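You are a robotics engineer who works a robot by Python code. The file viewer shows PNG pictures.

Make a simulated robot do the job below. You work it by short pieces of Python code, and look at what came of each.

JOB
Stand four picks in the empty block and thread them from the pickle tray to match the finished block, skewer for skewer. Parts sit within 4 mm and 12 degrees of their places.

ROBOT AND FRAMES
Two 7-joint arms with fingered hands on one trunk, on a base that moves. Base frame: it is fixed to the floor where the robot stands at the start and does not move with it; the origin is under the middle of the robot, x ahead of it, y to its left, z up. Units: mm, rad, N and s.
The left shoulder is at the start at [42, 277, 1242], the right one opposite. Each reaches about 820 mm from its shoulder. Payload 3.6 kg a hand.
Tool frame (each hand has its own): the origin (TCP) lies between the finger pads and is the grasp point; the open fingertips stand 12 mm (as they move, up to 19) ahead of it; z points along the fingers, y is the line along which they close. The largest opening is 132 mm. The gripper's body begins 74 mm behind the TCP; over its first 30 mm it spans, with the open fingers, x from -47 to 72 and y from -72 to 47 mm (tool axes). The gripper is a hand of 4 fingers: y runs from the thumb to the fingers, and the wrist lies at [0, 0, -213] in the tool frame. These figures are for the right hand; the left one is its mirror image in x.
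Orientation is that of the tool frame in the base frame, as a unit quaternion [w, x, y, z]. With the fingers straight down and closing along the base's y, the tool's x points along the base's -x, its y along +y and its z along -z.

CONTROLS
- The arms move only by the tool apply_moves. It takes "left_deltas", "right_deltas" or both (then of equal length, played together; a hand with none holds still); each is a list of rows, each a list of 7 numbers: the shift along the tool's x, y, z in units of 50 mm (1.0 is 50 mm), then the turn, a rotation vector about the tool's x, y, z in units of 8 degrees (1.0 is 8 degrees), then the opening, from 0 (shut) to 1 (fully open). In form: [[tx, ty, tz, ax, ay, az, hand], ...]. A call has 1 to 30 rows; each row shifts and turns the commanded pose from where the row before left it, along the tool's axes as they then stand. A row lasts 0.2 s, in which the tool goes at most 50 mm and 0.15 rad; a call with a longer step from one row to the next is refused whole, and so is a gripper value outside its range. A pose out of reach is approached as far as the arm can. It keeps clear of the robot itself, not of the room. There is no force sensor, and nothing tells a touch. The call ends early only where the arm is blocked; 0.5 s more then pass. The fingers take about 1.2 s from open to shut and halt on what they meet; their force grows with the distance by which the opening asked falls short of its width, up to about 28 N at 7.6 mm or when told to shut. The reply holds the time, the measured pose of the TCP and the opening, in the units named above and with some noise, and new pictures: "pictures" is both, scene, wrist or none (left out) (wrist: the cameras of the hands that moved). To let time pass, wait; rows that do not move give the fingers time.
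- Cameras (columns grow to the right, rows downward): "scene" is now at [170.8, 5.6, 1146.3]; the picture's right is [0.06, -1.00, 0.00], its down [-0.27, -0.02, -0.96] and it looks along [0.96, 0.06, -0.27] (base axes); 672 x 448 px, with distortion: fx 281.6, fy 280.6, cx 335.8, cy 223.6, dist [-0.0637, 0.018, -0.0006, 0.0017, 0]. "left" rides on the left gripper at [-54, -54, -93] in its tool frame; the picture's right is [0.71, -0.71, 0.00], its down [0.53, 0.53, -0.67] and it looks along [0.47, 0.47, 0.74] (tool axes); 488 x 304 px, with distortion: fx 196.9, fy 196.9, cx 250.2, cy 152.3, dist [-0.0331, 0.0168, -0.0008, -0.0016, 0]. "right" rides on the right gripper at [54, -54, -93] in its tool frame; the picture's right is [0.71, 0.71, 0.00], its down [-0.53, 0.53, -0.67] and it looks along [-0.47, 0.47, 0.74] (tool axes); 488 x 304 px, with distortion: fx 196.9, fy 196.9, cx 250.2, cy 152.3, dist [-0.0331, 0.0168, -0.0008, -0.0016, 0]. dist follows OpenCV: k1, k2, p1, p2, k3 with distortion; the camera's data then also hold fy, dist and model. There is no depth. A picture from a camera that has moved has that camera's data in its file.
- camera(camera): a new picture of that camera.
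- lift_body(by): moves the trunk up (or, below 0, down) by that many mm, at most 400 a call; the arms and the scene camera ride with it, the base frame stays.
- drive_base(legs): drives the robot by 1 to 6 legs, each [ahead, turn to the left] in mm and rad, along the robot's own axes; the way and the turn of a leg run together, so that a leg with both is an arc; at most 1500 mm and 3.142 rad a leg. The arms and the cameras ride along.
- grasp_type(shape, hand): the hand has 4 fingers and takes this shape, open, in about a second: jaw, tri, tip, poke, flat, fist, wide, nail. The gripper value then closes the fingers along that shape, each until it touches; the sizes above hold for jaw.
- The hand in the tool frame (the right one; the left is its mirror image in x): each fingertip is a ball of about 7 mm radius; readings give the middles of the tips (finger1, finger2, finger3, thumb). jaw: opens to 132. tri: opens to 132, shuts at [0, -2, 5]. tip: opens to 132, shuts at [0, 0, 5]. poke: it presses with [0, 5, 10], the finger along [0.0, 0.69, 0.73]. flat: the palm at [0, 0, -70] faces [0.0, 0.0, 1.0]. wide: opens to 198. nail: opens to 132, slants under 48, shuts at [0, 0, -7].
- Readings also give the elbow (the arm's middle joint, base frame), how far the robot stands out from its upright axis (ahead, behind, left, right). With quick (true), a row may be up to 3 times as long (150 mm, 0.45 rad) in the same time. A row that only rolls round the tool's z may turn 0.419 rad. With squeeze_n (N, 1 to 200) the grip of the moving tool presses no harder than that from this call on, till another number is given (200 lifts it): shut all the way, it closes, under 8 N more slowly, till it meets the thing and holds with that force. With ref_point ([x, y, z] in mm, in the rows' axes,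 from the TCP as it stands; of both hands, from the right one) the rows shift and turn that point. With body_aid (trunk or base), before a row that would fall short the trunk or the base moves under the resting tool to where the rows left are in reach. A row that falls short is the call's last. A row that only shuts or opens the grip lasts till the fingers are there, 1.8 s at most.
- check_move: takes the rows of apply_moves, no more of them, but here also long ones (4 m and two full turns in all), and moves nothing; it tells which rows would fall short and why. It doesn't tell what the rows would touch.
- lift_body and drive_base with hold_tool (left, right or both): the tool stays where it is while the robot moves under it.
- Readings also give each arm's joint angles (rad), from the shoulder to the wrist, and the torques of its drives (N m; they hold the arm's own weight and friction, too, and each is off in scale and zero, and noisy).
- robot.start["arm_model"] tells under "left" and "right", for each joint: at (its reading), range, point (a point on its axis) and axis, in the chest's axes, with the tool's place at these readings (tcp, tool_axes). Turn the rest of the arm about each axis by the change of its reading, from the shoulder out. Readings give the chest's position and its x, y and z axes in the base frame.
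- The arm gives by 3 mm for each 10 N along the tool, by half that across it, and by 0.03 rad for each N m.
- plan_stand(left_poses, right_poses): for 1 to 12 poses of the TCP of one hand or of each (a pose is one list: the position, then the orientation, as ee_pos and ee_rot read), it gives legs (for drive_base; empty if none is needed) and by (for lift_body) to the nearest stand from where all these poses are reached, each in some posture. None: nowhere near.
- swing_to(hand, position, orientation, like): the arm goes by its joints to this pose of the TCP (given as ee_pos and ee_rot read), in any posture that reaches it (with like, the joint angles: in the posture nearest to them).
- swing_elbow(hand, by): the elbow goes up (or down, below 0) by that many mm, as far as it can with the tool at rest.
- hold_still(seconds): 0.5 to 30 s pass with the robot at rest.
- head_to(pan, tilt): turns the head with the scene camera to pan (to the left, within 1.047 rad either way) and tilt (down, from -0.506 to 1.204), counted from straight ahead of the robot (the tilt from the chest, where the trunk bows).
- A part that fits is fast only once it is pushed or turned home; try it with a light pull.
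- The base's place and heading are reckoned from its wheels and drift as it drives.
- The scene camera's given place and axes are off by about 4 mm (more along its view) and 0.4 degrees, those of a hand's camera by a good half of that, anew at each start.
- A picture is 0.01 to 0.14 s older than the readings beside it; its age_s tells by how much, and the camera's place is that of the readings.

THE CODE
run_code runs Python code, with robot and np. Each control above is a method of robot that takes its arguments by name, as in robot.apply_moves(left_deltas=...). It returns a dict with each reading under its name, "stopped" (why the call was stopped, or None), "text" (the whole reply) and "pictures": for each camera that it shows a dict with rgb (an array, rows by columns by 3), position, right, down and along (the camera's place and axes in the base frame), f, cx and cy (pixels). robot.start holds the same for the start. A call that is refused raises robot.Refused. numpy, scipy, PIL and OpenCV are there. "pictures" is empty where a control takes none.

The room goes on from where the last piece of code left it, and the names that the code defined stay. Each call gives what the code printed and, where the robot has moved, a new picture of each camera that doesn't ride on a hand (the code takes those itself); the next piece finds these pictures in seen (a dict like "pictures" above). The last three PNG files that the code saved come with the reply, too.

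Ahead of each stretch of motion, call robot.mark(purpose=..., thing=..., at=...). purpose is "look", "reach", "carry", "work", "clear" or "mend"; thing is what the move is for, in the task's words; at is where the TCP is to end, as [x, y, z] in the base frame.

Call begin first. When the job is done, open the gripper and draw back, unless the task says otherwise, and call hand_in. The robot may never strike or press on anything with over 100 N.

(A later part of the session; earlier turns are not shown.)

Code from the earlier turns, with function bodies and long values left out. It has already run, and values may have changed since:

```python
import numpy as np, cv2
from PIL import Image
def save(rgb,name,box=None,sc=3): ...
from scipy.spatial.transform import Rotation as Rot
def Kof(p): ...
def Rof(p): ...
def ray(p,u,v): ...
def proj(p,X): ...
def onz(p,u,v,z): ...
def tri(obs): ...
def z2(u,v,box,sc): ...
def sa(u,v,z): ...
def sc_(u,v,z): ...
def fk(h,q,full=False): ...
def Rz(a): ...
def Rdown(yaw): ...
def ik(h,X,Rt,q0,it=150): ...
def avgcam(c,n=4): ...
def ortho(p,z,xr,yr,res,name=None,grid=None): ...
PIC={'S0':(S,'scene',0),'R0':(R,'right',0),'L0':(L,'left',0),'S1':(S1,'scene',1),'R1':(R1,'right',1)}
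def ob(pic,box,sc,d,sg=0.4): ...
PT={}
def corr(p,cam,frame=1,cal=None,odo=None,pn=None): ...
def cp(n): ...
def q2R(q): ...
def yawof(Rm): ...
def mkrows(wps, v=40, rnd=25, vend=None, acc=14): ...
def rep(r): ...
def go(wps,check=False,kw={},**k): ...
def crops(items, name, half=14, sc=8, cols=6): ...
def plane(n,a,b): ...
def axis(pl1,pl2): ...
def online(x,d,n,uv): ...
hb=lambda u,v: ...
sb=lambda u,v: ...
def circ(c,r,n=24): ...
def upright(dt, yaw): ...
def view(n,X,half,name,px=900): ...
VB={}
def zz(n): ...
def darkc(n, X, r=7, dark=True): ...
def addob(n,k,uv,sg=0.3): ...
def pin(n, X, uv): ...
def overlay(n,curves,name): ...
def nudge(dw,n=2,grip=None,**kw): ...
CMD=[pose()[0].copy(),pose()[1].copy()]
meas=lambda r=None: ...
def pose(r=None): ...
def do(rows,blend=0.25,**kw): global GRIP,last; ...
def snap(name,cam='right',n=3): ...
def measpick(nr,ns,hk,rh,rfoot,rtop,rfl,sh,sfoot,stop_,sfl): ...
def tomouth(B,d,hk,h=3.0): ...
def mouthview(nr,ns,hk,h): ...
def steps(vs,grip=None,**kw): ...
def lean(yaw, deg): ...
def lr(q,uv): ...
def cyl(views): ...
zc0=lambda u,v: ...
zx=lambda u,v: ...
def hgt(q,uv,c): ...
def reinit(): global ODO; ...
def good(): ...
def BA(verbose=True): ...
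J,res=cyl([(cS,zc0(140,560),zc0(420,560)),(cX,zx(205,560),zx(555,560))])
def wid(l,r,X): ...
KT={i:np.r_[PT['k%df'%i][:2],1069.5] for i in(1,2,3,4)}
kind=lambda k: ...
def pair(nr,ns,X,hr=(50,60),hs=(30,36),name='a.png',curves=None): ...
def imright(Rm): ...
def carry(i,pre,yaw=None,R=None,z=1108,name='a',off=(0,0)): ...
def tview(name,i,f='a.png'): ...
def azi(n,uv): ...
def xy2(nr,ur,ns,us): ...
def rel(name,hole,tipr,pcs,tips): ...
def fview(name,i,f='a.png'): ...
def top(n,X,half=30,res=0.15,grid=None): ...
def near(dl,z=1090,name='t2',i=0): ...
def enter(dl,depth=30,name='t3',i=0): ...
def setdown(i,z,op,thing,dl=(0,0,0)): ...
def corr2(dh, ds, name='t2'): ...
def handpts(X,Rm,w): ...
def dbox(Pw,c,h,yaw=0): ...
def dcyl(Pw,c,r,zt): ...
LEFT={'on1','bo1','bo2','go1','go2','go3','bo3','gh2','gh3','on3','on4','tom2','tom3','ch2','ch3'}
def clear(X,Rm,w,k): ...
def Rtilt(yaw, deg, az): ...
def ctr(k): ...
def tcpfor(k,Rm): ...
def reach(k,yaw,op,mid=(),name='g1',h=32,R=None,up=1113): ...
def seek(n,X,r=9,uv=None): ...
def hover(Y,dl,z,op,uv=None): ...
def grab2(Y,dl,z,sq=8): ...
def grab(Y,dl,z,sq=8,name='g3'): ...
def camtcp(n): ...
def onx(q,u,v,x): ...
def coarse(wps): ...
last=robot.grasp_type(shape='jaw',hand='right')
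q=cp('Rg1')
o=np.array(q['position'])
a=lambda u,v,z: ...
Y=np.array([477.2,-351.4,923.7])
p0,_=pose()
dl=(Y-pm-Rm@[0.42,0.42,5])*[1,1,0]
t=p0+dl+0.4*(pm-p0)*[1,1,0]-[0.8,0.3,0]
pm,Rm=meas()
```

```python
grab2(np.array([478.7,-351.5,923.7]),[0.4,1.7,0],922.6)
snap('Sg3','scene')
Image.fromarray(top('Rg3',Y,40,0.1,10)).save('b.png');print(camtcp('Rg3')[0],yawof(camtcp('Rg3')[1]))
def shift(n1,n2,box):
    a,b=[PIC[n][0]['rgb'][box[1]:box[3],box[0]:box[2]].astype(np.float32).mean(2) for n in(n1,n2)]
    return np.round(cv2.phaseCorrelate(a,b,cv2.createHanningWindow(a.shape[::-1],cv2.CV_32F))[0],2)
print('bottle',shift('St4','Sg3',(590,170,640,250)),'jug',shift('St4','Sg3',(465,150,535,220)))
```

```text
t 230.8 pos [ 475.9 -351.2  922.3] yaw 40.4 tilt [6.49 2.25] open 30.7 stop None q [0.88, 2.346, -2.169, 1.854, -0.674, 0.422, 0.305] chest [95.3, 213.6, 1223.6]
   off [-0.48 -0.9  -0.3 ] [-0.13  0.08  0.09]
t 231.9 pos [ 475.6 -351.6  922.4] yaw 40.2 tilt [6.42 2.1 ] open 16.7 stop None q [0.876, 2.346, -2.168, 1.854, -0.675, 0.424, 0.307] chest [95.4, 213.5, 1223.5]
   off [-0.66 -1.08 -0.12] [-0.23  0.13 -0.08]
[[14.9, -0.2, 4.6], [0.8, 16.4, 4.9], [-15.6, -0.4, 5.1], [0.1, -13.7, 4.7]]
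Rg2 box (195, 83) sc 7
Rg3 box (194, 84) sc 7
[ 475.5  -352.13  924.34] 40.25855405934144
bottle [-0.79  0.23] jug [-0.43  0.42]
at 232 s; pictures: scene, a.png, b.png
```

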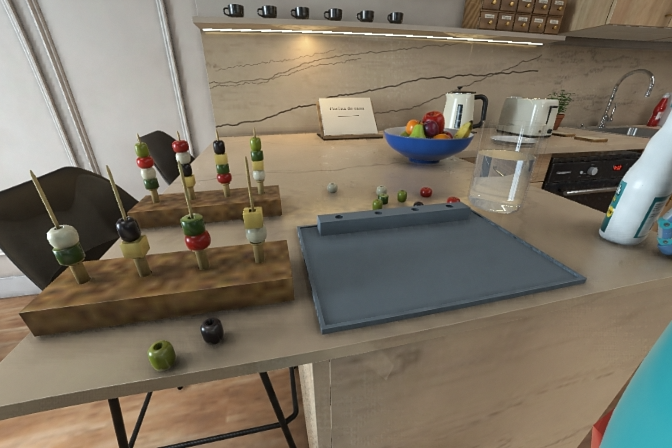

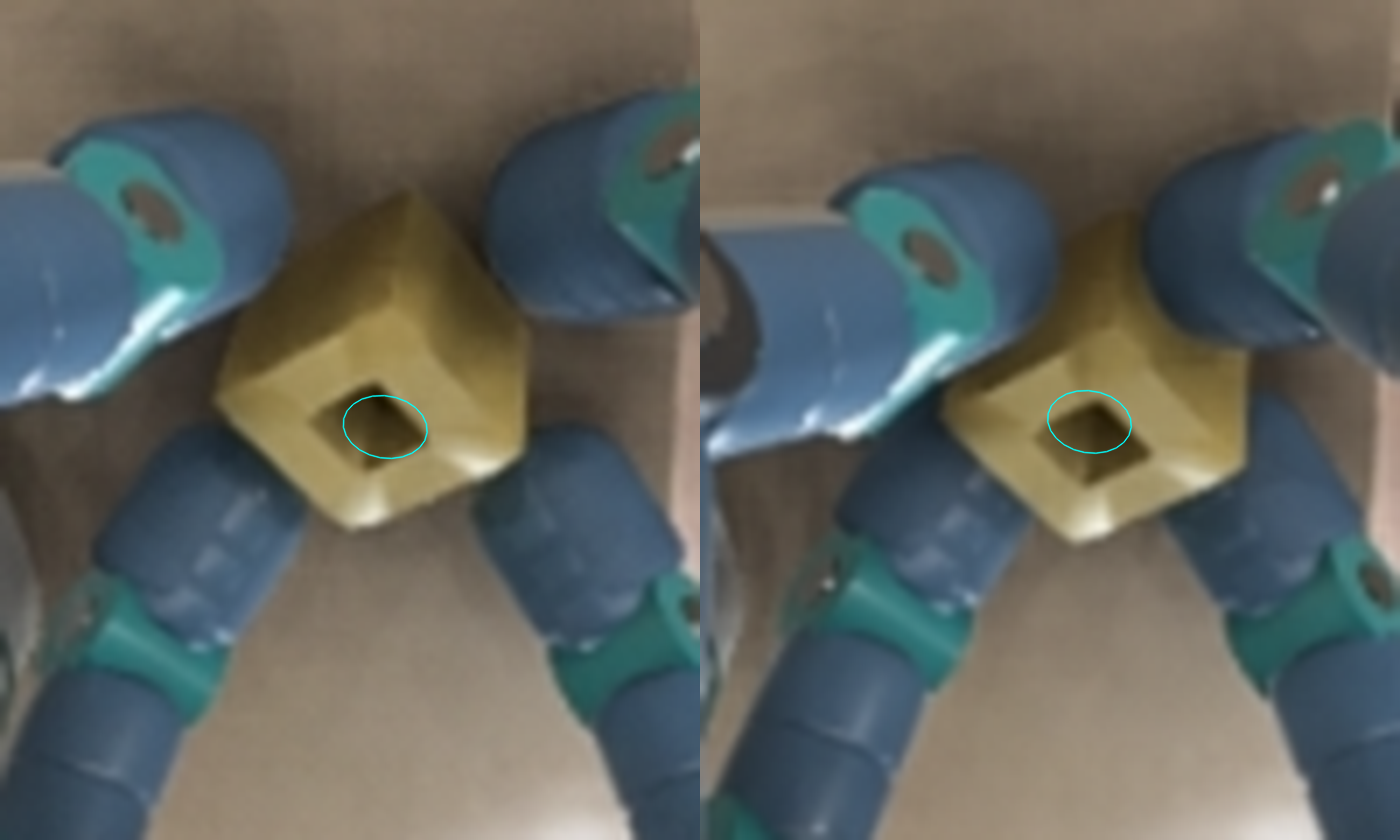

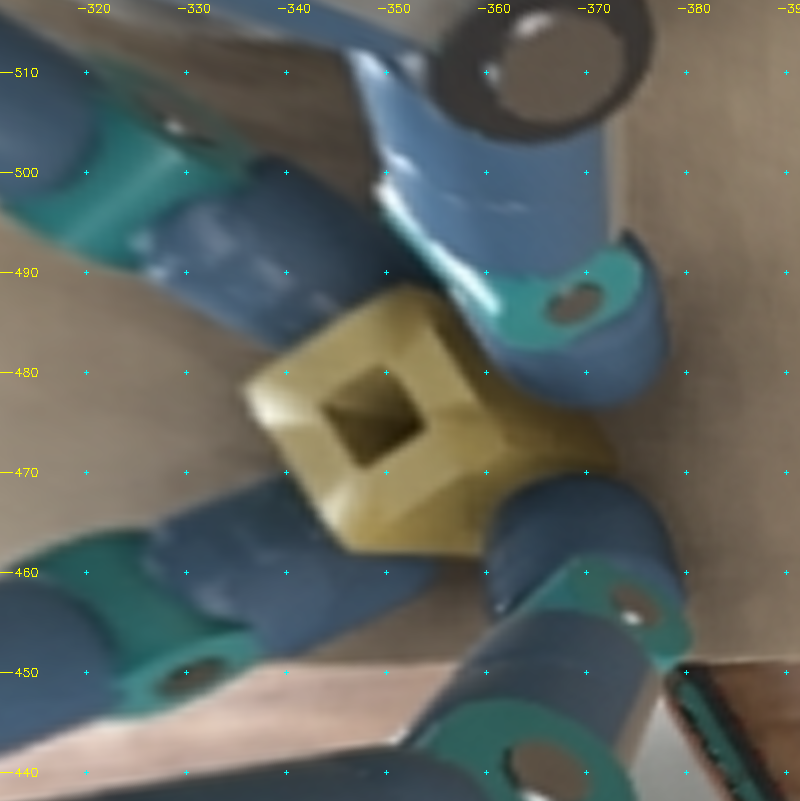

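```python
LEFT.discard('ch3');p0,R_=pose();Rp=Rz(58.8)@R_
robot.mark(purpose='carry',thing='cheese cube',at=[555.,330.,1026.])
pre=[(p0+[-8,-2,38],None,None,14),((458,-290,982),None,None,34),((478,-185,992),None,None,42),((572,-20,1025),Rz(25)@R_,None,42),((580,150,1112),Rz(48)@R_,None,42),((562,235,1124),Rp,None,38)]
c=robot.check_move(right_deltas=coarse(pre+[((555,330,1112),Rp),((555,330,1025),Rp)]));print(c['text'][:200])
if 'every row is in reach' in c['text']:
    ok=carry(3,pre,R=Rp,name='t1',z=1111)
    if ok:tview('t1',3)
```

```text
every row is in reach
right fingertips at the last pose, as now bent (base frame): [[558.0, 317.0, 1020.0], [539.0, 329.0, 1021.0], [553.0, 347.0, 1023.0], [570.0, 334.0, 1022.0]]
t 234.2 pos [ 470.4 -224.8  988.2] yaw 40.4 tilt [6.55 2.4 ] open 16.5 stop None q [0.349, 2.559, -1.564, 2.346, -0.826, 0.286, 0.75] chest [96.6, 214.2, 1222.6]
   off [ -85.44 -554.6  -122.8 ] [  0.12   0.02 -58.7 ]
[[14.0, -0.4, 4.1], [-0.4, 15.9, 5.7], [-14.7, 0.7, 4.7], [-0.5, -12.7, 4.9]]
Rt1 box (218, 76) sc 10
St1 box (610, 185) sc 10
at 234 s; pictures: scene, a.png
```

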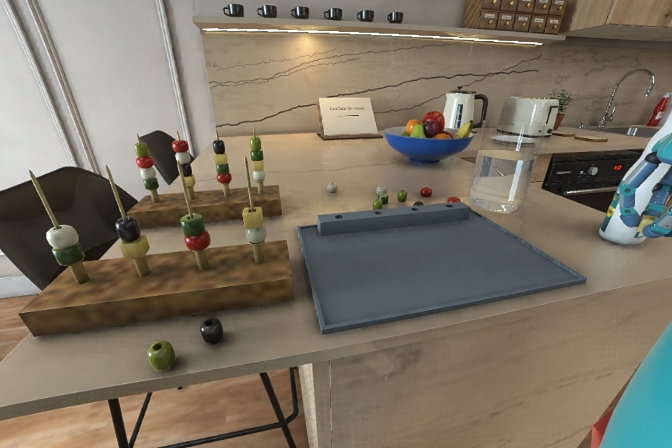

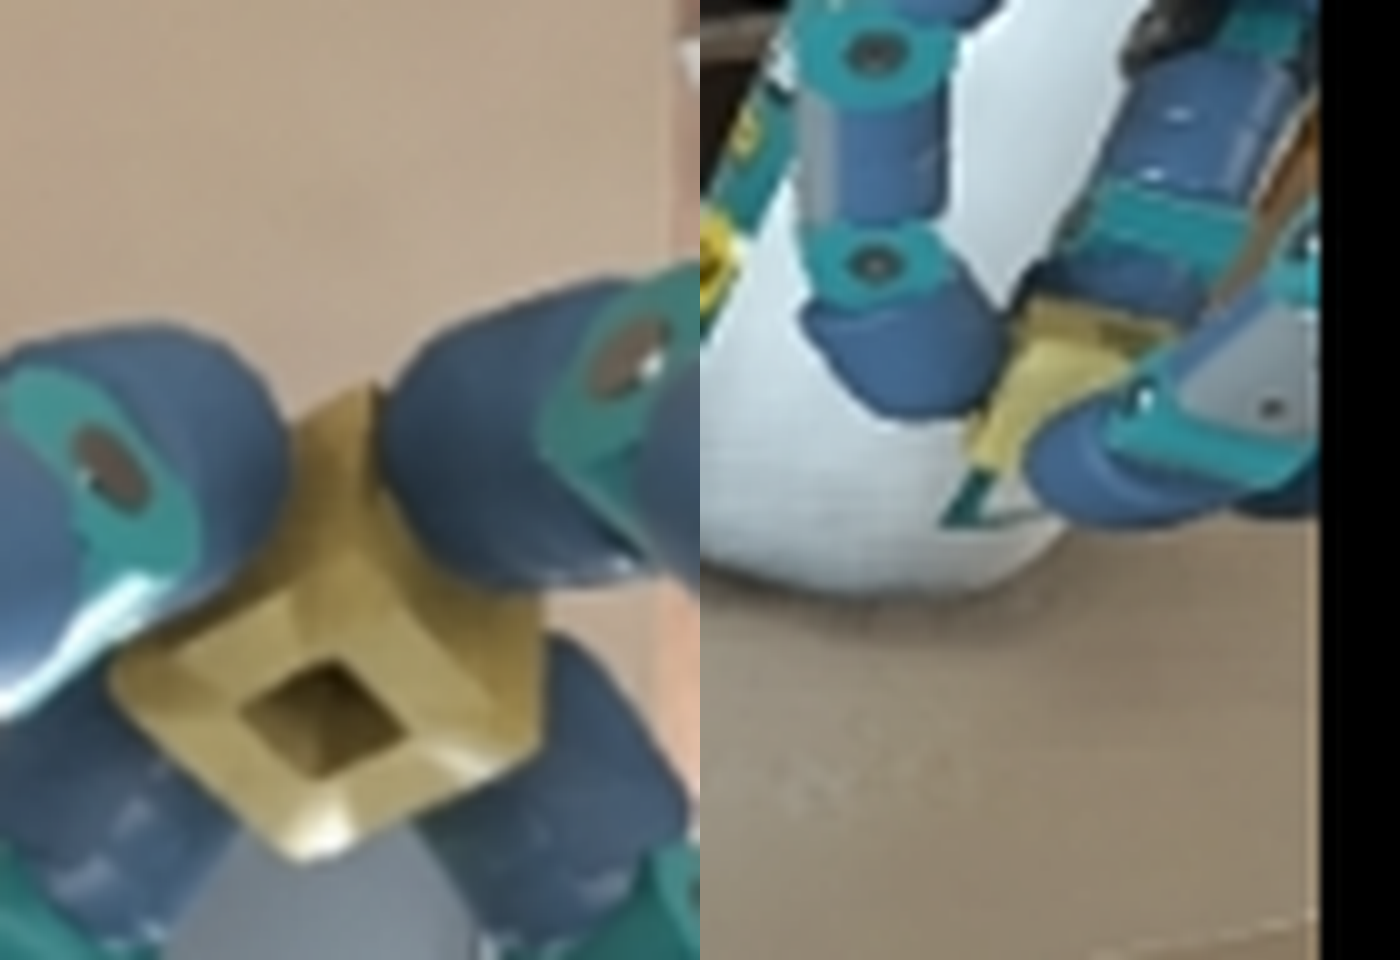

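```python
print(last['text'][:1200]);CMD[0],CMD[1]=meas()
pre=[((530,-130,992),None,None,42),((585,-10,1025),Rz(25)@R_,None,42),((585,150,1112),Rz(48)@R_,None,42),((562,235,1124),Rp,None,38)]
rows=mkrows(pre+[((555,330,1115),Rp,None,36),((555,330,1111),Rp,None,10)],rnd=30);print(len(rows));print(robot.check_move(right_deltas=rows)['text'])
```

```text
t: 234.2
left_ee_pos: [243.6, 603.1, 1205.7]
left_ee_rot: [0.0, -0.27, 0.963, -0.001]
left_opening: 131.5
left_shape: jaw
left_fingertips: [[-72.2, -0.7, 4.5], [-0.5, 73.3, 5.3], [73.0, 0.0, 4.9], [0.2, -72.5, 4.8]]
left_joint angles: [1.515, 1.288, -0.829, 2.145, -1.091, 1.868, -0.265]
left_joint torques: [8.88, 3.58, 4.42, -2.61, -0.07, 0.02, 0.13]
left_elbow: [26.6, 769.4, 1321.5]
right_ee_pos: [470.4, -224.8, 988.2]
right_ee_rot: [0.061, -0.343, 0.937, 0.0]
right_opening: 16.5
right_shape: jaw
right_fingertips: [[14.0, -0.4, 4.1], [-0.4, 15.9, 5.7], [-14.7, 0.7, 4.7], [-0.5, -12.7, 4.9]]
right_joint angles: [0.349, 2.559, -1.564, 2.346, -0.826, 0.286, 0.75]
right_joint torques: [1.55, 9.55, 1.78, -2.24, 0.13, 0.07, -0.17]
right_elbow: [317.7, -215.0, 1460.7]
right hand out of reach, approached as far as the arm can: row 8 (row 8: joint 2 at its end (1 is at the shoulder); short by 31.0 mm and 0.0 rad)
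right joints allow a turn about the tool's z of: [2.269, -3.84]
trunk travel left (down, up): [-500.0, 176.0]
robot x, y, heading: [96.5, 212.4, 0.546]
stands out: [412.0, 259.0, 579.0, 654.0]
chest position: [96.6, 214.2, 1222.6]
chest axes: [[0.8552, 0.5181, -0.0106], [-0.5182, 
18
right hand would fall short: row 14, 15, 16, 17, 18 (row 14: joint 1, 2 at its end (1 is at the shoulder); short by 4.0 mm and 0.0 rad; another posture of the arm reaches the last pose; with body_aid the robot looks for a place from which the rows are in reach)
right fingertips at the last pose, as now bent (base frame): [[558.0, 319.0, 1103.0], [540.0, 330.0, 1103.0], [554.0, 347.0, 1105.0], [569.0, 335.0, 1104.0]]
at 234 s; pictures: scene
```

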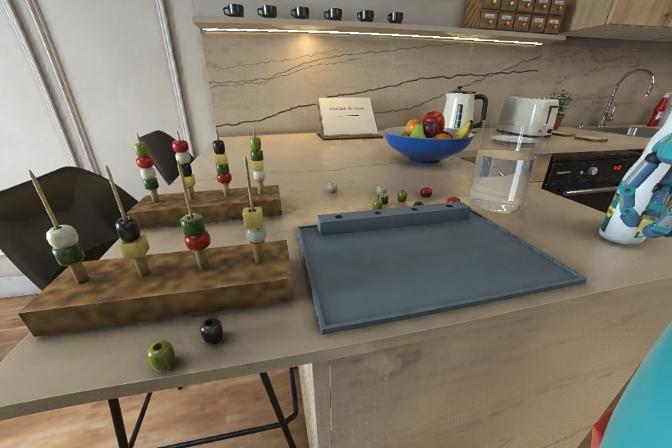

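```python
AM=robot.start['arm_model']['right'];RG=np.array(AM['range'])
CP=np.array(last['chest position']);CA=np.array(last['chest axes']).T
def fk(q):
    Rc=np.eye(3);pc=np.zeros(3);J=[]
    for i in range(7):
        p=Rc@np.array(AM['point'][i])+pc;ax=Rc@np.array(AM['axis'][i]);J.append(CP+CA@p)
        Ri=Rot.from_rotvec(ax/np.linalg.norm(ax)*(q[i]-AM['at'][i])).as_matrix();pc=Ri@(pc-p)+p;Rc=Ri@Rc
    return CP+CA@(Rc@np.array(AM['tcp'])+pc),CA@Rc@np.array(AM['tool_axes']).T,np.array(J)
q0=np.array(last['right_joint angles']);p,Rq,Jp=fk(q0);print(p,meas()[0],np.degrees(Rot.from_matrix(Rq@meas()[1].T).magnitude()),Jp[3])
def jac(q):
    p,Rq,_=fk(q);M=[]
    for i in range(7):
        d=np.zeros(7);d[i]=1e-4;p2,R2,_=fk(q+d);M.append(np.r_[(p2-p)/300,Rot.from_matrix(R2@Rq.T).as_rotvec()]/1e-4)
    return np.array(M).T
def ik(q,p,Rq,it=6):
    for _ in range(it):
        p2,R2,_=fk(q);q=q+np.linalg.pinv(jac(q))@np.r_[(p-p2)/300,Rot.from_matrix(Rq@R2.T).as_rotvec()]
    return q
for sg in(1,-1):
    qq=q0.copy();nv=np.linalg.svd(jac(qq))[2][-1];nv*=np.sign(nv[0])*sg
    for s in range(16):
        n2=np.linalg.svd(jac(qq))[2][-1];nv=n2*np.sign(n2@nv);qq=ik(qq+0.25*nv,p,Rq,3)
        if s%2:print(sg,qq.round(2),fk(qq)[2][3].round(0))
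```

```text
[ 470.49 -225.73  989.72] [ 470.4 -224.8  988.2] 0.17795994250499778 [ 319.02 -213.98 1460.06]
1 [ 0.59  2.57 -1.69  2.34 -1.13  0.41  1.  ] [ 288. -237. 1444.]
1 [ 0.92  2.61 -1.85  2.34 -1.35  0.61  1.14] [ 248. -264. 1410.]
1 [ 1.27  2.69 -1.99  2.33 -1.5   0.87  1.19] [ 207. -286. 1356.]
1 [ 1.62  2.82 -2.08  2.32 -1.63  1.17  1.19] [ 175. -297. 1282.]
1 [ 1.94  2.97 -2.11  2.31 -1.75  1.49  1.15] [ 162. -289. 1195.]
1 [ 2.25  3.12 -2.07  2.3  -1.9   1.81  1.07] [ 173. -262. 1110.]
1 [ 2.54  3.25 -2.    2.29 -2.08  2.1   0.93] [ 205. -220. 1041.]
1 [ 2.8   3.35 -1.9   2.28 -2.33  2.32  0.72] [ 250. -173.  998.]
-1 [ 0.19  2.56 -1.48  2.35 -0.48  0.23  0.44] [ 339. -198. 1467.]
-1 [ 0.08  2.57 -1.42  2.34 -0.13  0.2   0.11] [ 355. -185. 1471.]
-1 [-0.03  2.58 -1.37  2.34  0.22  0.21 -0.22] [ 369. -174. 1473.]
-1 [-0.15  2.6  -1.31  2.34  0.58  0.24 -0.54] [ 385. -159. 1473.]
-1 [-0.31  2.63 -1.24  2.34  0.92  0.32 -0.85] [ 408. -139. 1471.]
-1 [-0.55  2.69 -1.15  2.33  1.21  0.48 -1.08] [ 444. -104. 1459.]
-1 [-0.87  2.81 -1.06  2.32  1.42  0.74 -1.19] [ 489.  -57. 1425.]
-1 [-1.19  2.95 -1.03  2.31  1.57  1.05 -1.22] [ 527.  -10. 1364.]
at 234 s; pictures: none, as the robot has not moved
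```

```python
def track(q,p1,R1,n=12):
    p,Rq,_=fk(q);rv=Rot.from_matrix(R1@Rq.T).as_rotvec()
    for j in range(1,n+1):q=ik(q,p+(np.array(p1)-p)*j/n,Rot.from_rotvec(rv*j/n).as_matrix()@Rq,2)
    return q
def selfm(q,N=(14,6)):
    p,Rq,_=fk(q);out=[]
    for sg,NN in zip((1,-1),N):
        qq=q.copy();nv=np.linalg.svd(jac(qq))[2][-1];nv*=np.sign(nv[0])*sg
        for s in range(NN):
            n2=np.linalg.svd(jac(qq))[2][-1];nv=n2*np.sign(n2@nv);qq=ik(qq+0.25*nv,p,Rq,3)
            if s%2:out.append((sg*(s+1),qq.round(2),fk(qq)[2][3].round(0)))
    out.append((0,q.round(2),fk(q)[2][3].round(0)))
    for o in sorted(out,key=lambda t:t[0]):print('  ',*o)
qq=q0.copy()
for P,Rr in(((530,-130,992),R_),((585,-10,1010),Rz(25)@R_),((585,150,1112),Rz(48)@R_)):
    qq=track(qq,P,Rr);print(P);selfm(qq)
```

```text
(530, -130, 992)
   -6 [-0.34  2.68 -0.79  2.38  0.23  0.14  0.2 ] [ 416. -112. 1477.]
   -4 [-0.29  2.65 -0.81  2.38 -0.13  0.14  0.55] [ 410. -124. 1476.]
   -2 [-0.23  2.62 -0.82  2.38 -0.49  0.16  0.89] [ 404. -137. 1474.]
   0 [-0.14  2.57 -0.86  2.38 -0.84  0.2   1.22] [ 395. -155. 1470.]
   2 [ 0.03  2.5  -0.94  2.39 -1.16  0.31  1.5 ] [ 380. -186. 1459.]
   4 [ 0.33  2.41 -1.12  2.4  -1.37  0.49  1.65] [ 358. -226. 1436.]
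   6 [ 0.69  2.36 -1.38  2.41 -1.49  0.67  1.69] [ 338. -259. 1406.]
   8 [ 1.07  2.35 -1.66  2.41 -1.57  0.83  1.7 ] [ 321. -283. 1373.]
   10 [ 1.44  2.38 -1.93  2.41 -1.65  1.    1.69] [ 304. -301. 1332.]
   12 [ 1.81  2.47 -2.17  2.39 -1.72  1.21  1.66] [ 287. -313. 1279.]
   14 [ 2.15  2.63 -2.32  2.38 -1.81  1.47  1.61] [ 273. -311. 1206.]
(585, -10, 1010)
   -6 [-0.51  2.87 -0.33  2.23  0.19  0.29  0.24] [ 435.  -34. 1479.]
   -4 [-0.47  2.79 -0.3   2.24 -0.17  0.29  0.57] [ 435.  -60. 1477.]
   -2 [-0.43  2.69 -0.27  2.24 -0.53  0.32  0.9 ] [ 434.  -89. 1472.]
   0 [-0.38  2.56 -0.23  2.24 -0.88  0.42  1.21] [ 434. -127. 1459.]
   2 [-0.29  2.35 -0.19  2.25 -1.18  0.62  1.45] [ 432. -181. 1427.]
   4 [-0.1   2.1  -0.22  2.26 -1.38  0.88  1.57] [ 431. -234. 1372.]
   6 [ 0.22  2.   -0.48  2.28 -1.45  1.    1.59] [ 430. -251. 1345.]
   8 [ 0.58  1.97 -0.83  2.3  -1.48  1.03  1.6 ] [ 431. -255. 1337.]
   10 [ 0.93  1.96 -1.19  2.31 -1.51  1.05  1.6 ] [ 431. -257. 1333.]
   12 [ 1.28  1.96 -1.54  2.32 -1.54  1.06  1.6 ] [ 431. -259. 1331.]
   14 [ 1.63  1.96 -1.9   2.31 -1.57  1.08  1.6 ] [ 430. -260. 1328.]
(585, 150, 1112)
   -6 [-1.13  2.33  1.29  1.99 -1.19  1.24  1.42] [ 496. -148. 1372.]
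   -4 [-0.84  2.39  0.94  2.   -1.06  1.11  1.36] [ 481. -135. 1405.]
   -2 [-0.6   2.51  0.61  2.01 -0.89  0.96  1.24] [ 460. -111. 1442.]
   0 [-0.44  2.69  0.36  2.02 -0.64  0.81  1.04] [ 433.  -74. 1476.]
   2 [-0.37  2.87  0.18  2.03 -0.34  0.72  0.78] [ 406.  -30. 1499.]
   4 [-0.35  3.05  0.04  2.03 -0.    0.68  0.49] [ 382.   15. 1508.]
   6 [-0.35  3.23 -0.08  2.03  0.33  0.71  0.19] [ 361.   63. 1507.]
   8 [-0.39  3.43 -0.22  2.03  0.65  0.82 -0.09] [ 341.  116. 1493.]
   10 [-0.46  3.65 -0.39  2.02  0.93  0.99 -0.31] [ 324.  173. 1460.]
   12 [-0.6   3.87 -0.62  2.01  1.15  1.23 -0.46] [ 316.  224. 1408.]
   14 [-0.8   4.05 -0.89  2.    1.33  1.47 -0.55] [ 318.  258. 1347.]
at 234 s; pictures: none, as the robot has not moved
```

```python
qa=np.array([1.838,0.834,-1.703,1.724,-1.23,1.255,2.183])
tg=np.r_[KT[3][:2]-(Rp@np.array([0.0,1.3,5]))[:2],1120]
qg=track(qa,tg,Rp);print(qg.round(3))
LEFT0=set(LEFT)
for s in np.linspace(0,1,21):
    p,Rq,Jp=fk(q0+(qg-q0)*s);Pw,r=handpts(p,Rq,18);Pw=np.r_[Pw,[p+Rq@[0,0,8]]];r=np.r_[r,16]
    cl={'jug':dcyl(Pw,J,52.5,1079),'bottle':np.minimum(dcyl(Pw,np.array([550,-325]),35,1174),dcyl(Pw,np.array([567,-375]),35,1174)),'pick':np.min([dcyl(Pw,KT[i],3,1070) for i in KT],0),'low':Pw[:,2]-935}
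    print(round(s,2),p.round(0),'tilt %.0f'%np.degrees(np.arccos(-Rq[2,2])),{k:round(float((v-r).min())) for k,v in cl.items()},Jp[3].round(0))
```

```text
[ 1.86  0.94 -1.57  1.79 -1.24  1.29  1.55]
0.0 [ 470. -226.  990.] tilt 7 {'jug': 164, 'bottle': 44, 'pick': 451, 'low': 31} [ 319. -214. 1460.]
0.05 [ 482. -202.  975.] tilt 9 {'jug': 150, 'bottle': 32, 'pick': 432, 'low': 16} [ 327. -232. 1441.]
0.1 [ 494. -177.  963.] tilt 12 {'jug': 136, 'bottle': 24, 'pick': 409, 'low': 4} [ 338. -247. 1421.]
0.15 [ 506. -150.  953.] tilt 15 {'jug': 125, 'bottle': 27, 'pick': 383, 'low': -6} [ 351. -258. 1401.]
0.2 [ 518. -122.  946.] tilt 18 {'jug': 117, 'bottle': 40, 'pick': 355, 'low': -13} [ 366. -266. 1382.]
0.25 [530. -92. 941.] tilt 21 {'jug': 109, 'bottle': 63, 'pick': 326, 'low': -17} [ 383. -269. 1363.]
0.3 [541. -62. 939.] tilt 23 {'jug': 96, 'bottle': 91, 'pick': 296, 'low': -19} [ 401. -269. 1345.]
0.35 [551. -32. 940.] tilt 25 {'jug': 90, 'bottle': 123, 'pick': 266, 'low': -19} [ 420. -265. 1329.]
0.4 [560.  -1. 943.] tilt 27 {'jug': 91, 'bottle': 157, 'pick': 235, 'low': -15} [ 440. -258. 1316.]
0.45 [569.  30. 948.] tilt 27 {'jug': 101, 'bottle': 192, 'pick': 204, 'low': -10} [ 460. -247. 1304.]
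0.5 [576.  61. 956.] tilt 28 {'jug': 119, 'bottle': 226, 'pick': 174, 'low': -2} [ 480. -232. 1296.]
0.55 [581.  91. 965.] tilt 28 {'jug': 143, 'bottle': 260, 'pick': 144, 'low': 7} [ 499. -215. 1291.]
0.6 [585. 121. 977.] tilt 27 {'jug': 171, 'bottle': 295, 'pick': 115, 'low': 19} [ 517. -195. 1288.]
0.65 [588. 151. 991.] tilt 25 {'jug': 201, 'bottle': 330, 'pick': 87, 'low': 32} [ 533. -172. 1289.]
0.7 [ 589.  179. 1006.] tilt 24 {'jug': 233, 'bottle': 365, 'pick': 61, 'low': 47} [ 547. -148. 1293.]
0.75 [ 588.  207. 1022.] tilt 21 {'jug': 266, 'bottle': 400, 'pick': 37, 'low': 64} [ 558. -122. 1300.]
0.8 [ 585.  234. 1040.] tilt 19 {'jug': 299, 'bottle': 433, 'pick': 20, 'low': 81} [ 566.  -95. 1309.]
0.85 [ 581.  260. 1059.] tilt 15 {'jug': 334, 'bottle': 463, 'pick': -5, 'low': 100} [ 570.  -67. 1321.]
0.9 [ 575.  284. 1079.] tilt 12 {'jug': 369, 'bottle': 491, 'pick': 9, 'low': 120} [ 571.  -38. 1335.]
0.95 [ 566.  308. 1099.] tilt 9 {'jug': 405, 'bottle': 518, 'pick': 14, 'low': 140} [ 568.  -10. 1351.]
1.0 [ 556.  329. 1120.] tilt 7 {'jug': 441, 'bottle': 544, 'pick': 26, 'low': 161} [ 561.   17. 1367.]
at 234 s; pictures: none, as the robot has not moved
```

```python
def simswing(qg,show=False):
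    m={}
    for s in np.linspace(0,1,21):
        p,Rq,Jp=fk(q0+(qg-q0)*s);Pw,r=handpts(p,Rq,18);Pw=np.r_[Pw,[p+Rq@[0,0,8]]];r=np.r_[r,16]
        cl={'jug':dcyl(Pw,J,52.5,1079),'bottle':np.minimum(dcyl(Pw,np.array([550,-325]),35,1174),dcyl(Pw,np.array([567,-375]),35,1174)),'pick':np.min([dcyl(Pw,KT[i],3,1070) for i in KT],0),'low':Pw[:,2]-914}
        for k,v in cl.items():m[k]=min(m.get(k,1e9),round(float((v-r).min())))
        m['tilt']=max(m.get('tilt',0),round(np.degrees(np.arccos(-Rq[2,2]))))
        if show:print(p.round(0))
    return m
CAND={}
for P,a in(((585,150,1130),45),((585,80,1110),40),((580,20,1080),32),((570,-30,1050),25)):
    qg_=track(qg,P,Rz(a)@R_);CAND[P]=(qg_,Rz(a)@R_);print(P,qg_.round(2),simswing(qg_),'back to pick 3:',track(qg_,tg,Rp).round(2))
```

```text
(585, 150, 1130) [ 1.85  1.52 -1.62  2.14 -1.25  1.34  1.56] {'jug': 105, 'bottle': 32, 'pick': 104, 'low': 29, 'tilt': 24} back to pick 3: [ 1.86  0.94 -1.57  1.79 -1.24  1.29  1.55]
(585, 80, 1110) [ 1.8   1.75 -1.66  2.24 -1.3   1.33  1.52] {'jug': 105, 'bottle': 34, 'pick': 156, 'low': 35, 'tilt': 22} back to pick 3: [ 1.86  0.94 -1.57  1.79 -1.24  1.29  1.55]
(580, 20, 1080) [ 1.74  1.95 -1.73  2.32 -1.38  1.28  1.52] {'jug': 104, 'bottle': 36, 'pick': 204, 'low': 39, 'tilt': 19} back to pick 3: [ 1.86  0.94 -1.58  1.79 -1.24  1.29  1.55]
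(570, -30, 1050) [ 1.67  2.1  -1.8   2.36 -1.47  1.21  1.52] {'jug': 101, 'bottle': 38, 'pick': 250, 'low': 41, 'tilt': 16} back to pick 3: [ 1.86  0.94 -1.58  1.79 -1.24  1.29  1.55]
at 234 s; pictures: none, as the robot has not moved
```

```python
P=(585,80,1110);qg_,Rs_=CAND[P];x,y,z,w=Rot.from_matrix(Rs_).as_quat()
robot.mark(purpose='carry',thing='cheese cube',at=[555.,330.,1026.])
last=robot.swing_to(hand='right',position=[float(v) for v in P],orientation=[float(w),float(x),float(y),float(z)],like=[float(v) for v in qg_])
CMD[0],CMD[1]=meas();rep(last);print(last['right_fingertips'])
if np.linalg.norm(meas()[0]-P)<8 and last['right_opening']>12:
    CMD[0],CMD[1]=np.array(P,float),Rs_.copy()
    ok=carry(3,[((565,230,1124),Rp,None,40)],R=Rp,name='t1',z=1111)
    if ok:tview('t1',3)
```

```text
t 238.4 pos [ 584.4   78.8 1111.3] yaw 80.2 tilt [3.42 5.71] open 16.6 stop None q [1.7, 1.754, -1.536, 2.241, -1.29, 1.354, 1.52] chest [96.9, 214.3, 1222.4]
[[14.0, -0.4, 4.1], [-0.4, 15.9, 5.7], [-14.7, 0.7, 4.7], [-0.5, -12.7, 4.9]]
t 240.5 pos [ 557.3  328.1 1109.6] yaw 98.9 tilt [1.27 6.75] open 16.6 stop None q [1.798, 0.944, -1.513, 1.798, -1.285, 1.325, 1.578] chest [97.0, 214.4, 1222.7]
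   off [ 1.46 -1.7  -1.4 ] [-0.    0.18 -0.14]
[[14.7, 0.1, 3.0], [0.2, 14.8, 5.0], [-14.7, 0.7, 4.7], [-0.5, -12.7, 4.9]]
Rt1 box (219, 73) sc 10
St1 box (140, 93) sc 10
at 240 s; pictures: scene, a.png
```

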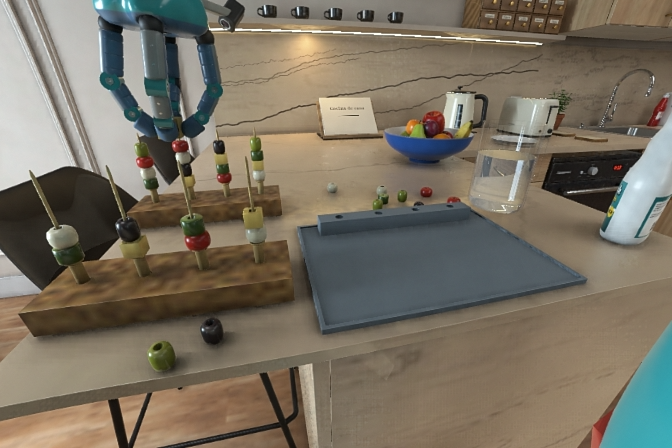

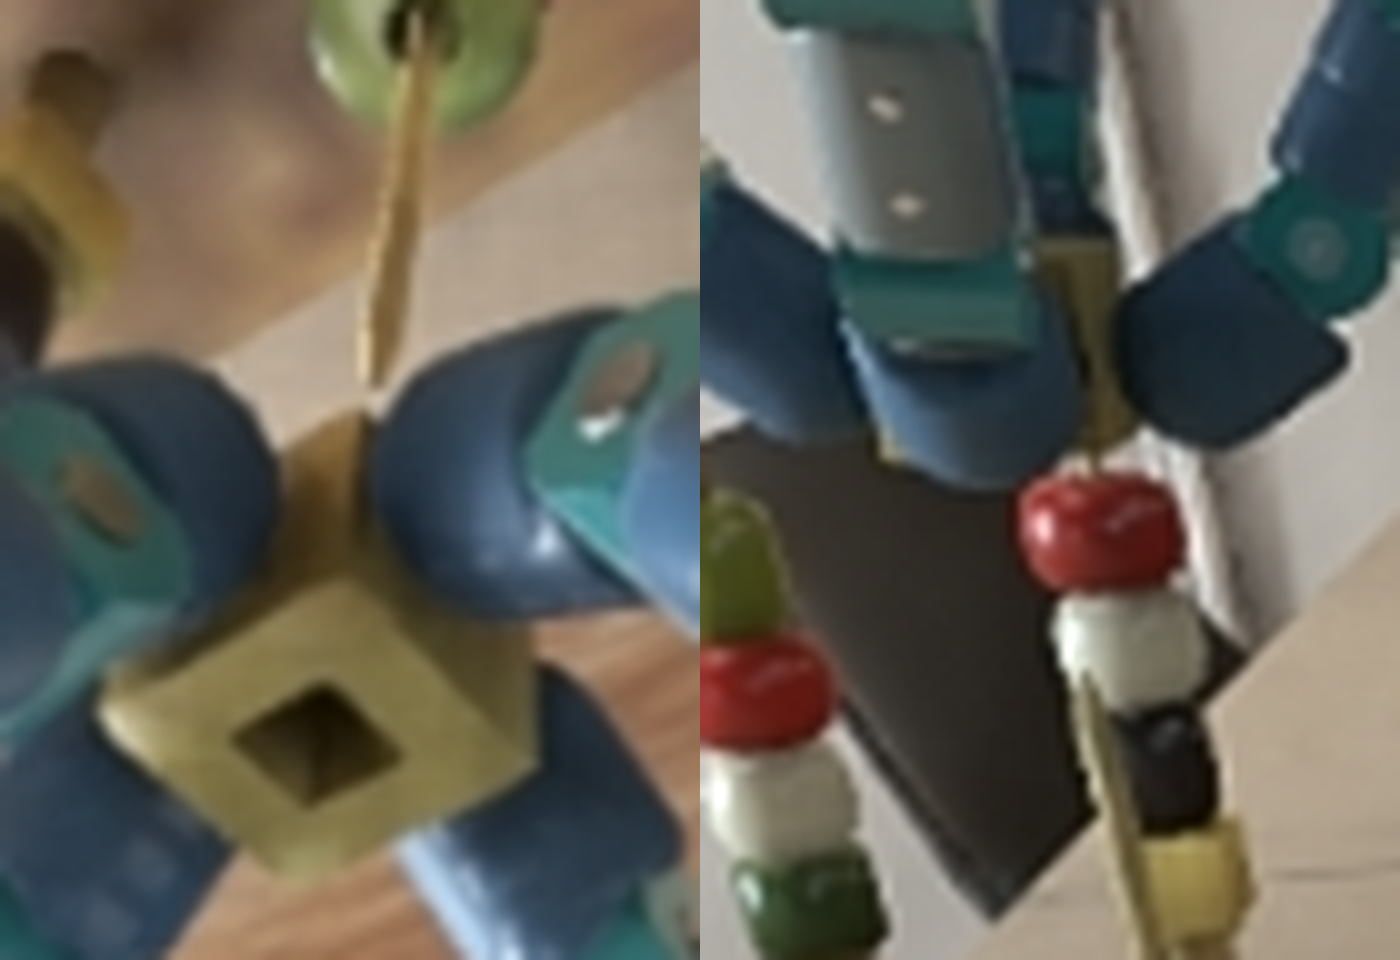

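```python
dl=rel('t1',(314,742),(371,388),(1007,447),(1085,675))
pc,Rc=camtcp('Rt1');Image.fromarray(top('Rt1',np.array([556,329,pc[2]+1.5]),30,0.075,10)).save('b.png')
near(dl,1091)
```

```text
piece [554.22 330.92] z(hand top, scene mid) [1108.88 1091.92] tip [555.92 329.21] [1072.48 1069.22] piece-tcp(tool) [-3.16  2.65  0.98] shift [ 1.7  -1.71]
t 241.6 pos [ 558.2  326.3 1091.4] yaw 98.9 tilt [1.27 6.75] open 16.6 stop None q [1.768, 0.942, -1.529, 1.813, -1.318, 1.293, 1.588] chest [97.0, 214.3, 1222.7]
   off [-0.03 -0.99  0.4 ] [-0.    0.13 -0.1 ]
Rt2 box (219, 73) sc 10
St2 box (147, 111) sc 10
at 242 s; pictures: scene, b.png, a.png
```

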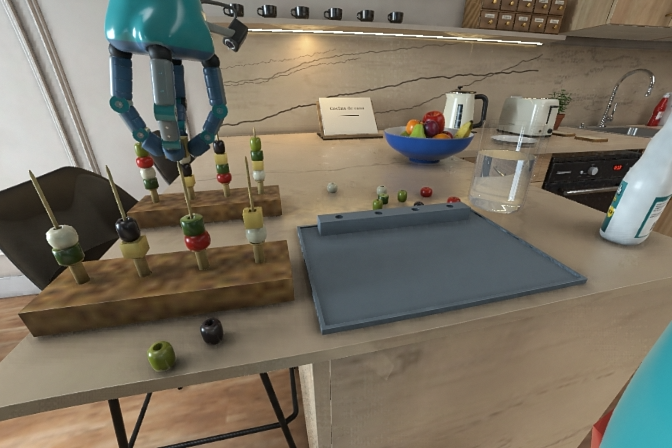

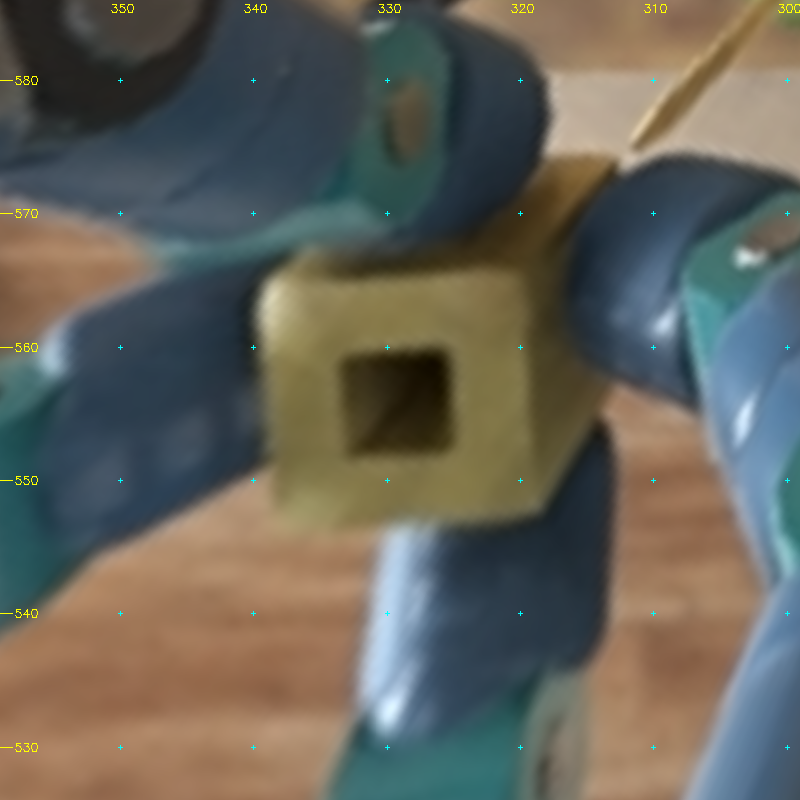

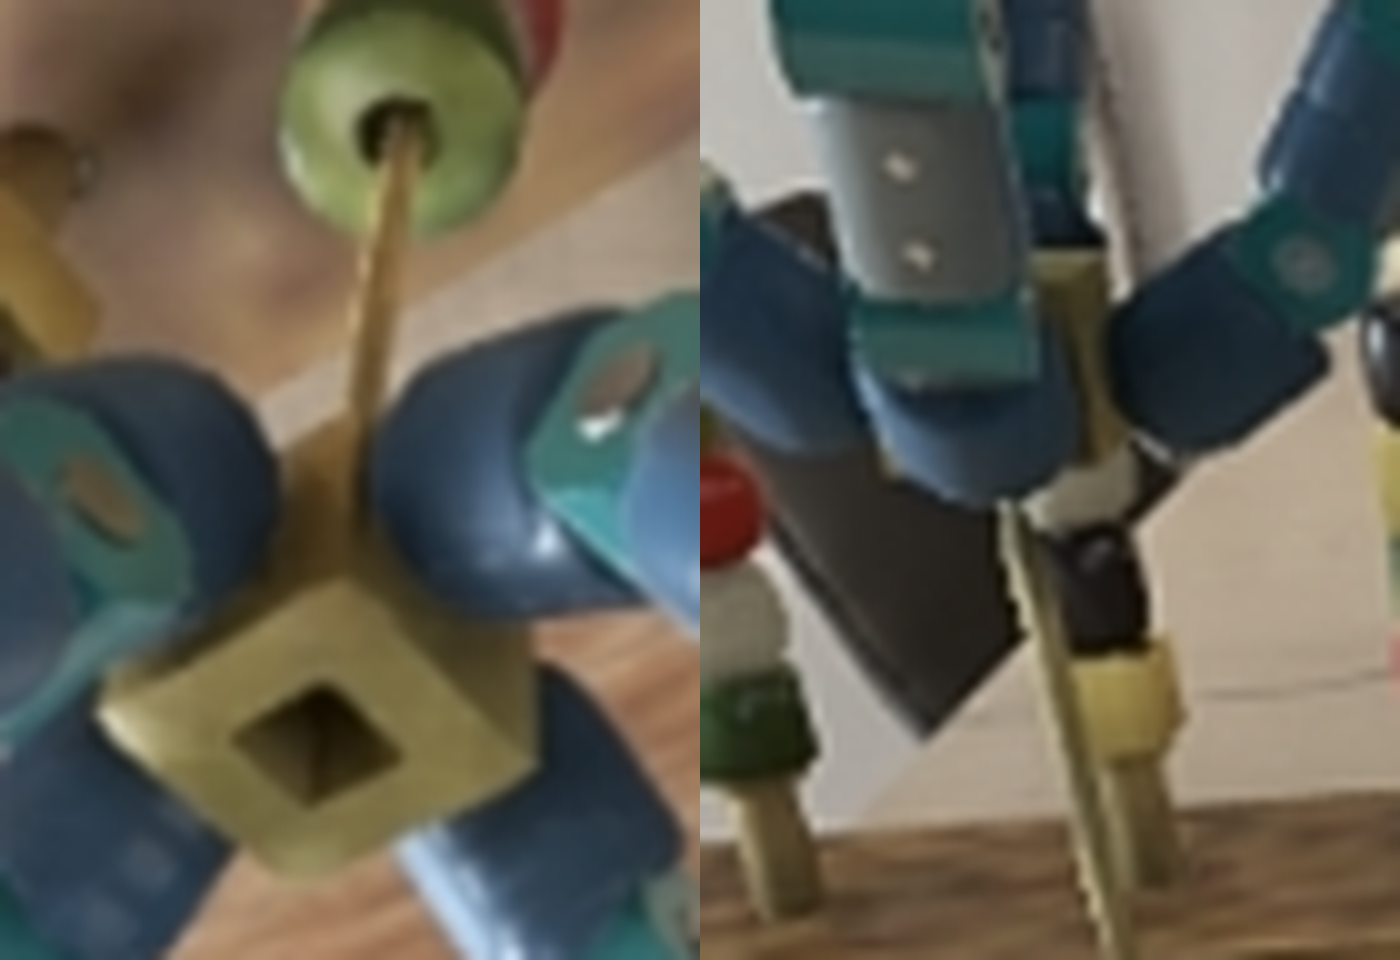

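```python
dl=corr2(4,-8)*0.8;p0,Rm=pose();Rn=Rz(-2.7)@Rm
go([(p0+dl+[0,0,-1.5],None,None,3),(p0+dl+[0,0,-8],None,None,4),(p0+dl+[0,0,-31],Rn,None,7)],acc=4,rnd=1)
snap('Rt3');snap('St3','scene',4);tview('t3',3)
```

```text
shift [-0.89  0.48  0.  ]
t 243.3 pos [ 556.6  327.6 1060.3] yaw 96.6 tilt [1.74 6.42] open 16.6 stop None q [1.747, 0.916, -1.59, 1.831, -1.368, 1.223, 1.655] chest [97.0, 214.4, 1222.3]
   off [-0.91  0.18  0.2 ] [-0.27 -0.11  0.33]
Rt3 box (219, 74) sc 10
St3 box (152, 141) sc 10
at 243 s; pictures: scene, a.png
```

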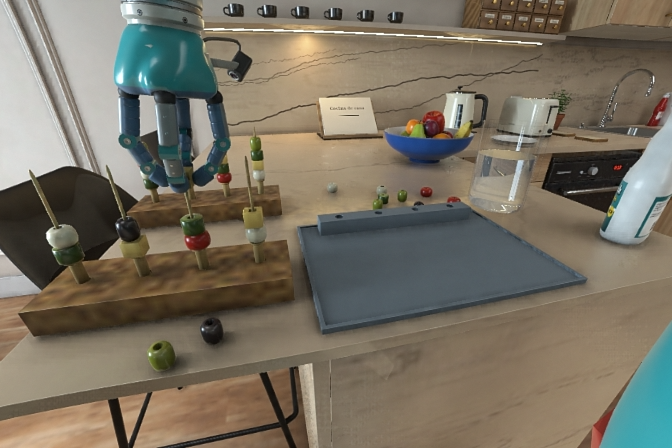

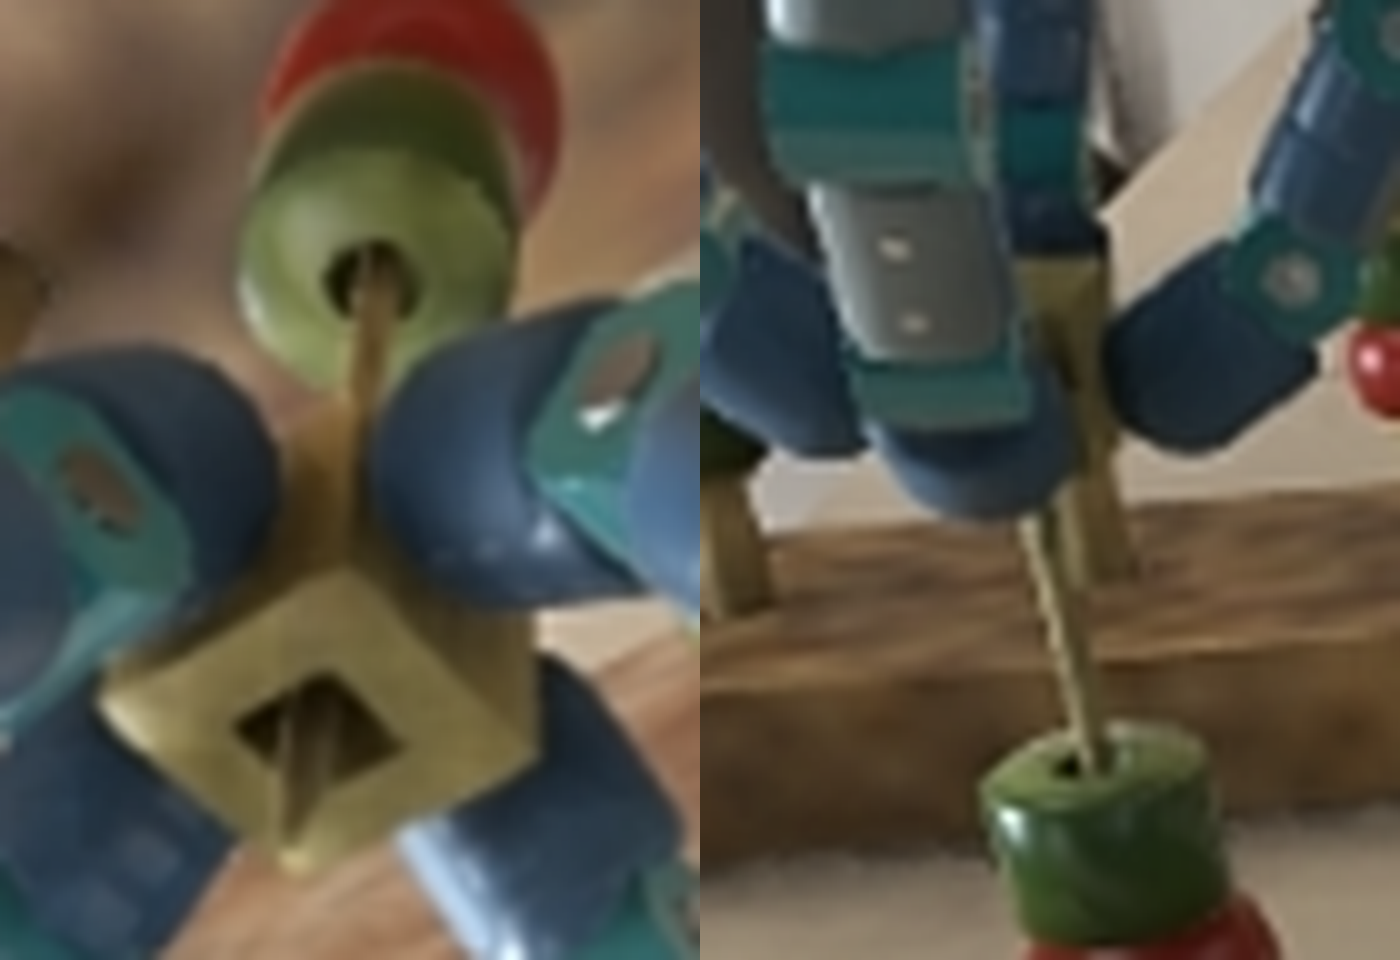

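```python
print(onx(cp('St3'),*z2(1085-700,768,*VB['St3']),556))
setdown(3,1025.8,28,'cheese cube');print(last['right_fingertips'])
Image.fromarray(top('Rt4',np.array([556,329,1026.]),40,0.1,10)).save('b.png')
```

```text
[ 556.    331.1  1005.66]
t 244.7 pos [ 557.7  328.4 1025.3] yaw 96.6 tilt [1.74 6.42] open 16.1 stop None q [1.693, 0.892, -1.618, 1.831, -1.433, 1.175, 1.674] chest [97.0, 214.4, 1222.3]
   off [ 0.42  0.93 -0.5 ] [-0.21 -0.08  0.25]
t 245.9 pos [ 557.8  328.5 1025.4] yaw 96.6 tilt [1.74 6.42] open 27.3 stop None q [1.693, 0.892, -1.618, 1.831, -1.433, 1.175, 1.674] chest [97.0, 214.4, 1222.3]
   off [ 0.41  0.8  -0.27] [-0.15 -0.06  0.19]
Rt4 box (196, 57) sc 6
St4 box (131, 130) sc 6
[[19.7, -0.7, 5.6], [0.2, 20.2, 5.0], [-19.4, -0.1, 5.2], [0.2, -19.9, 5.3]]
at 246 s; pictures: scene, a.png, b.png
```

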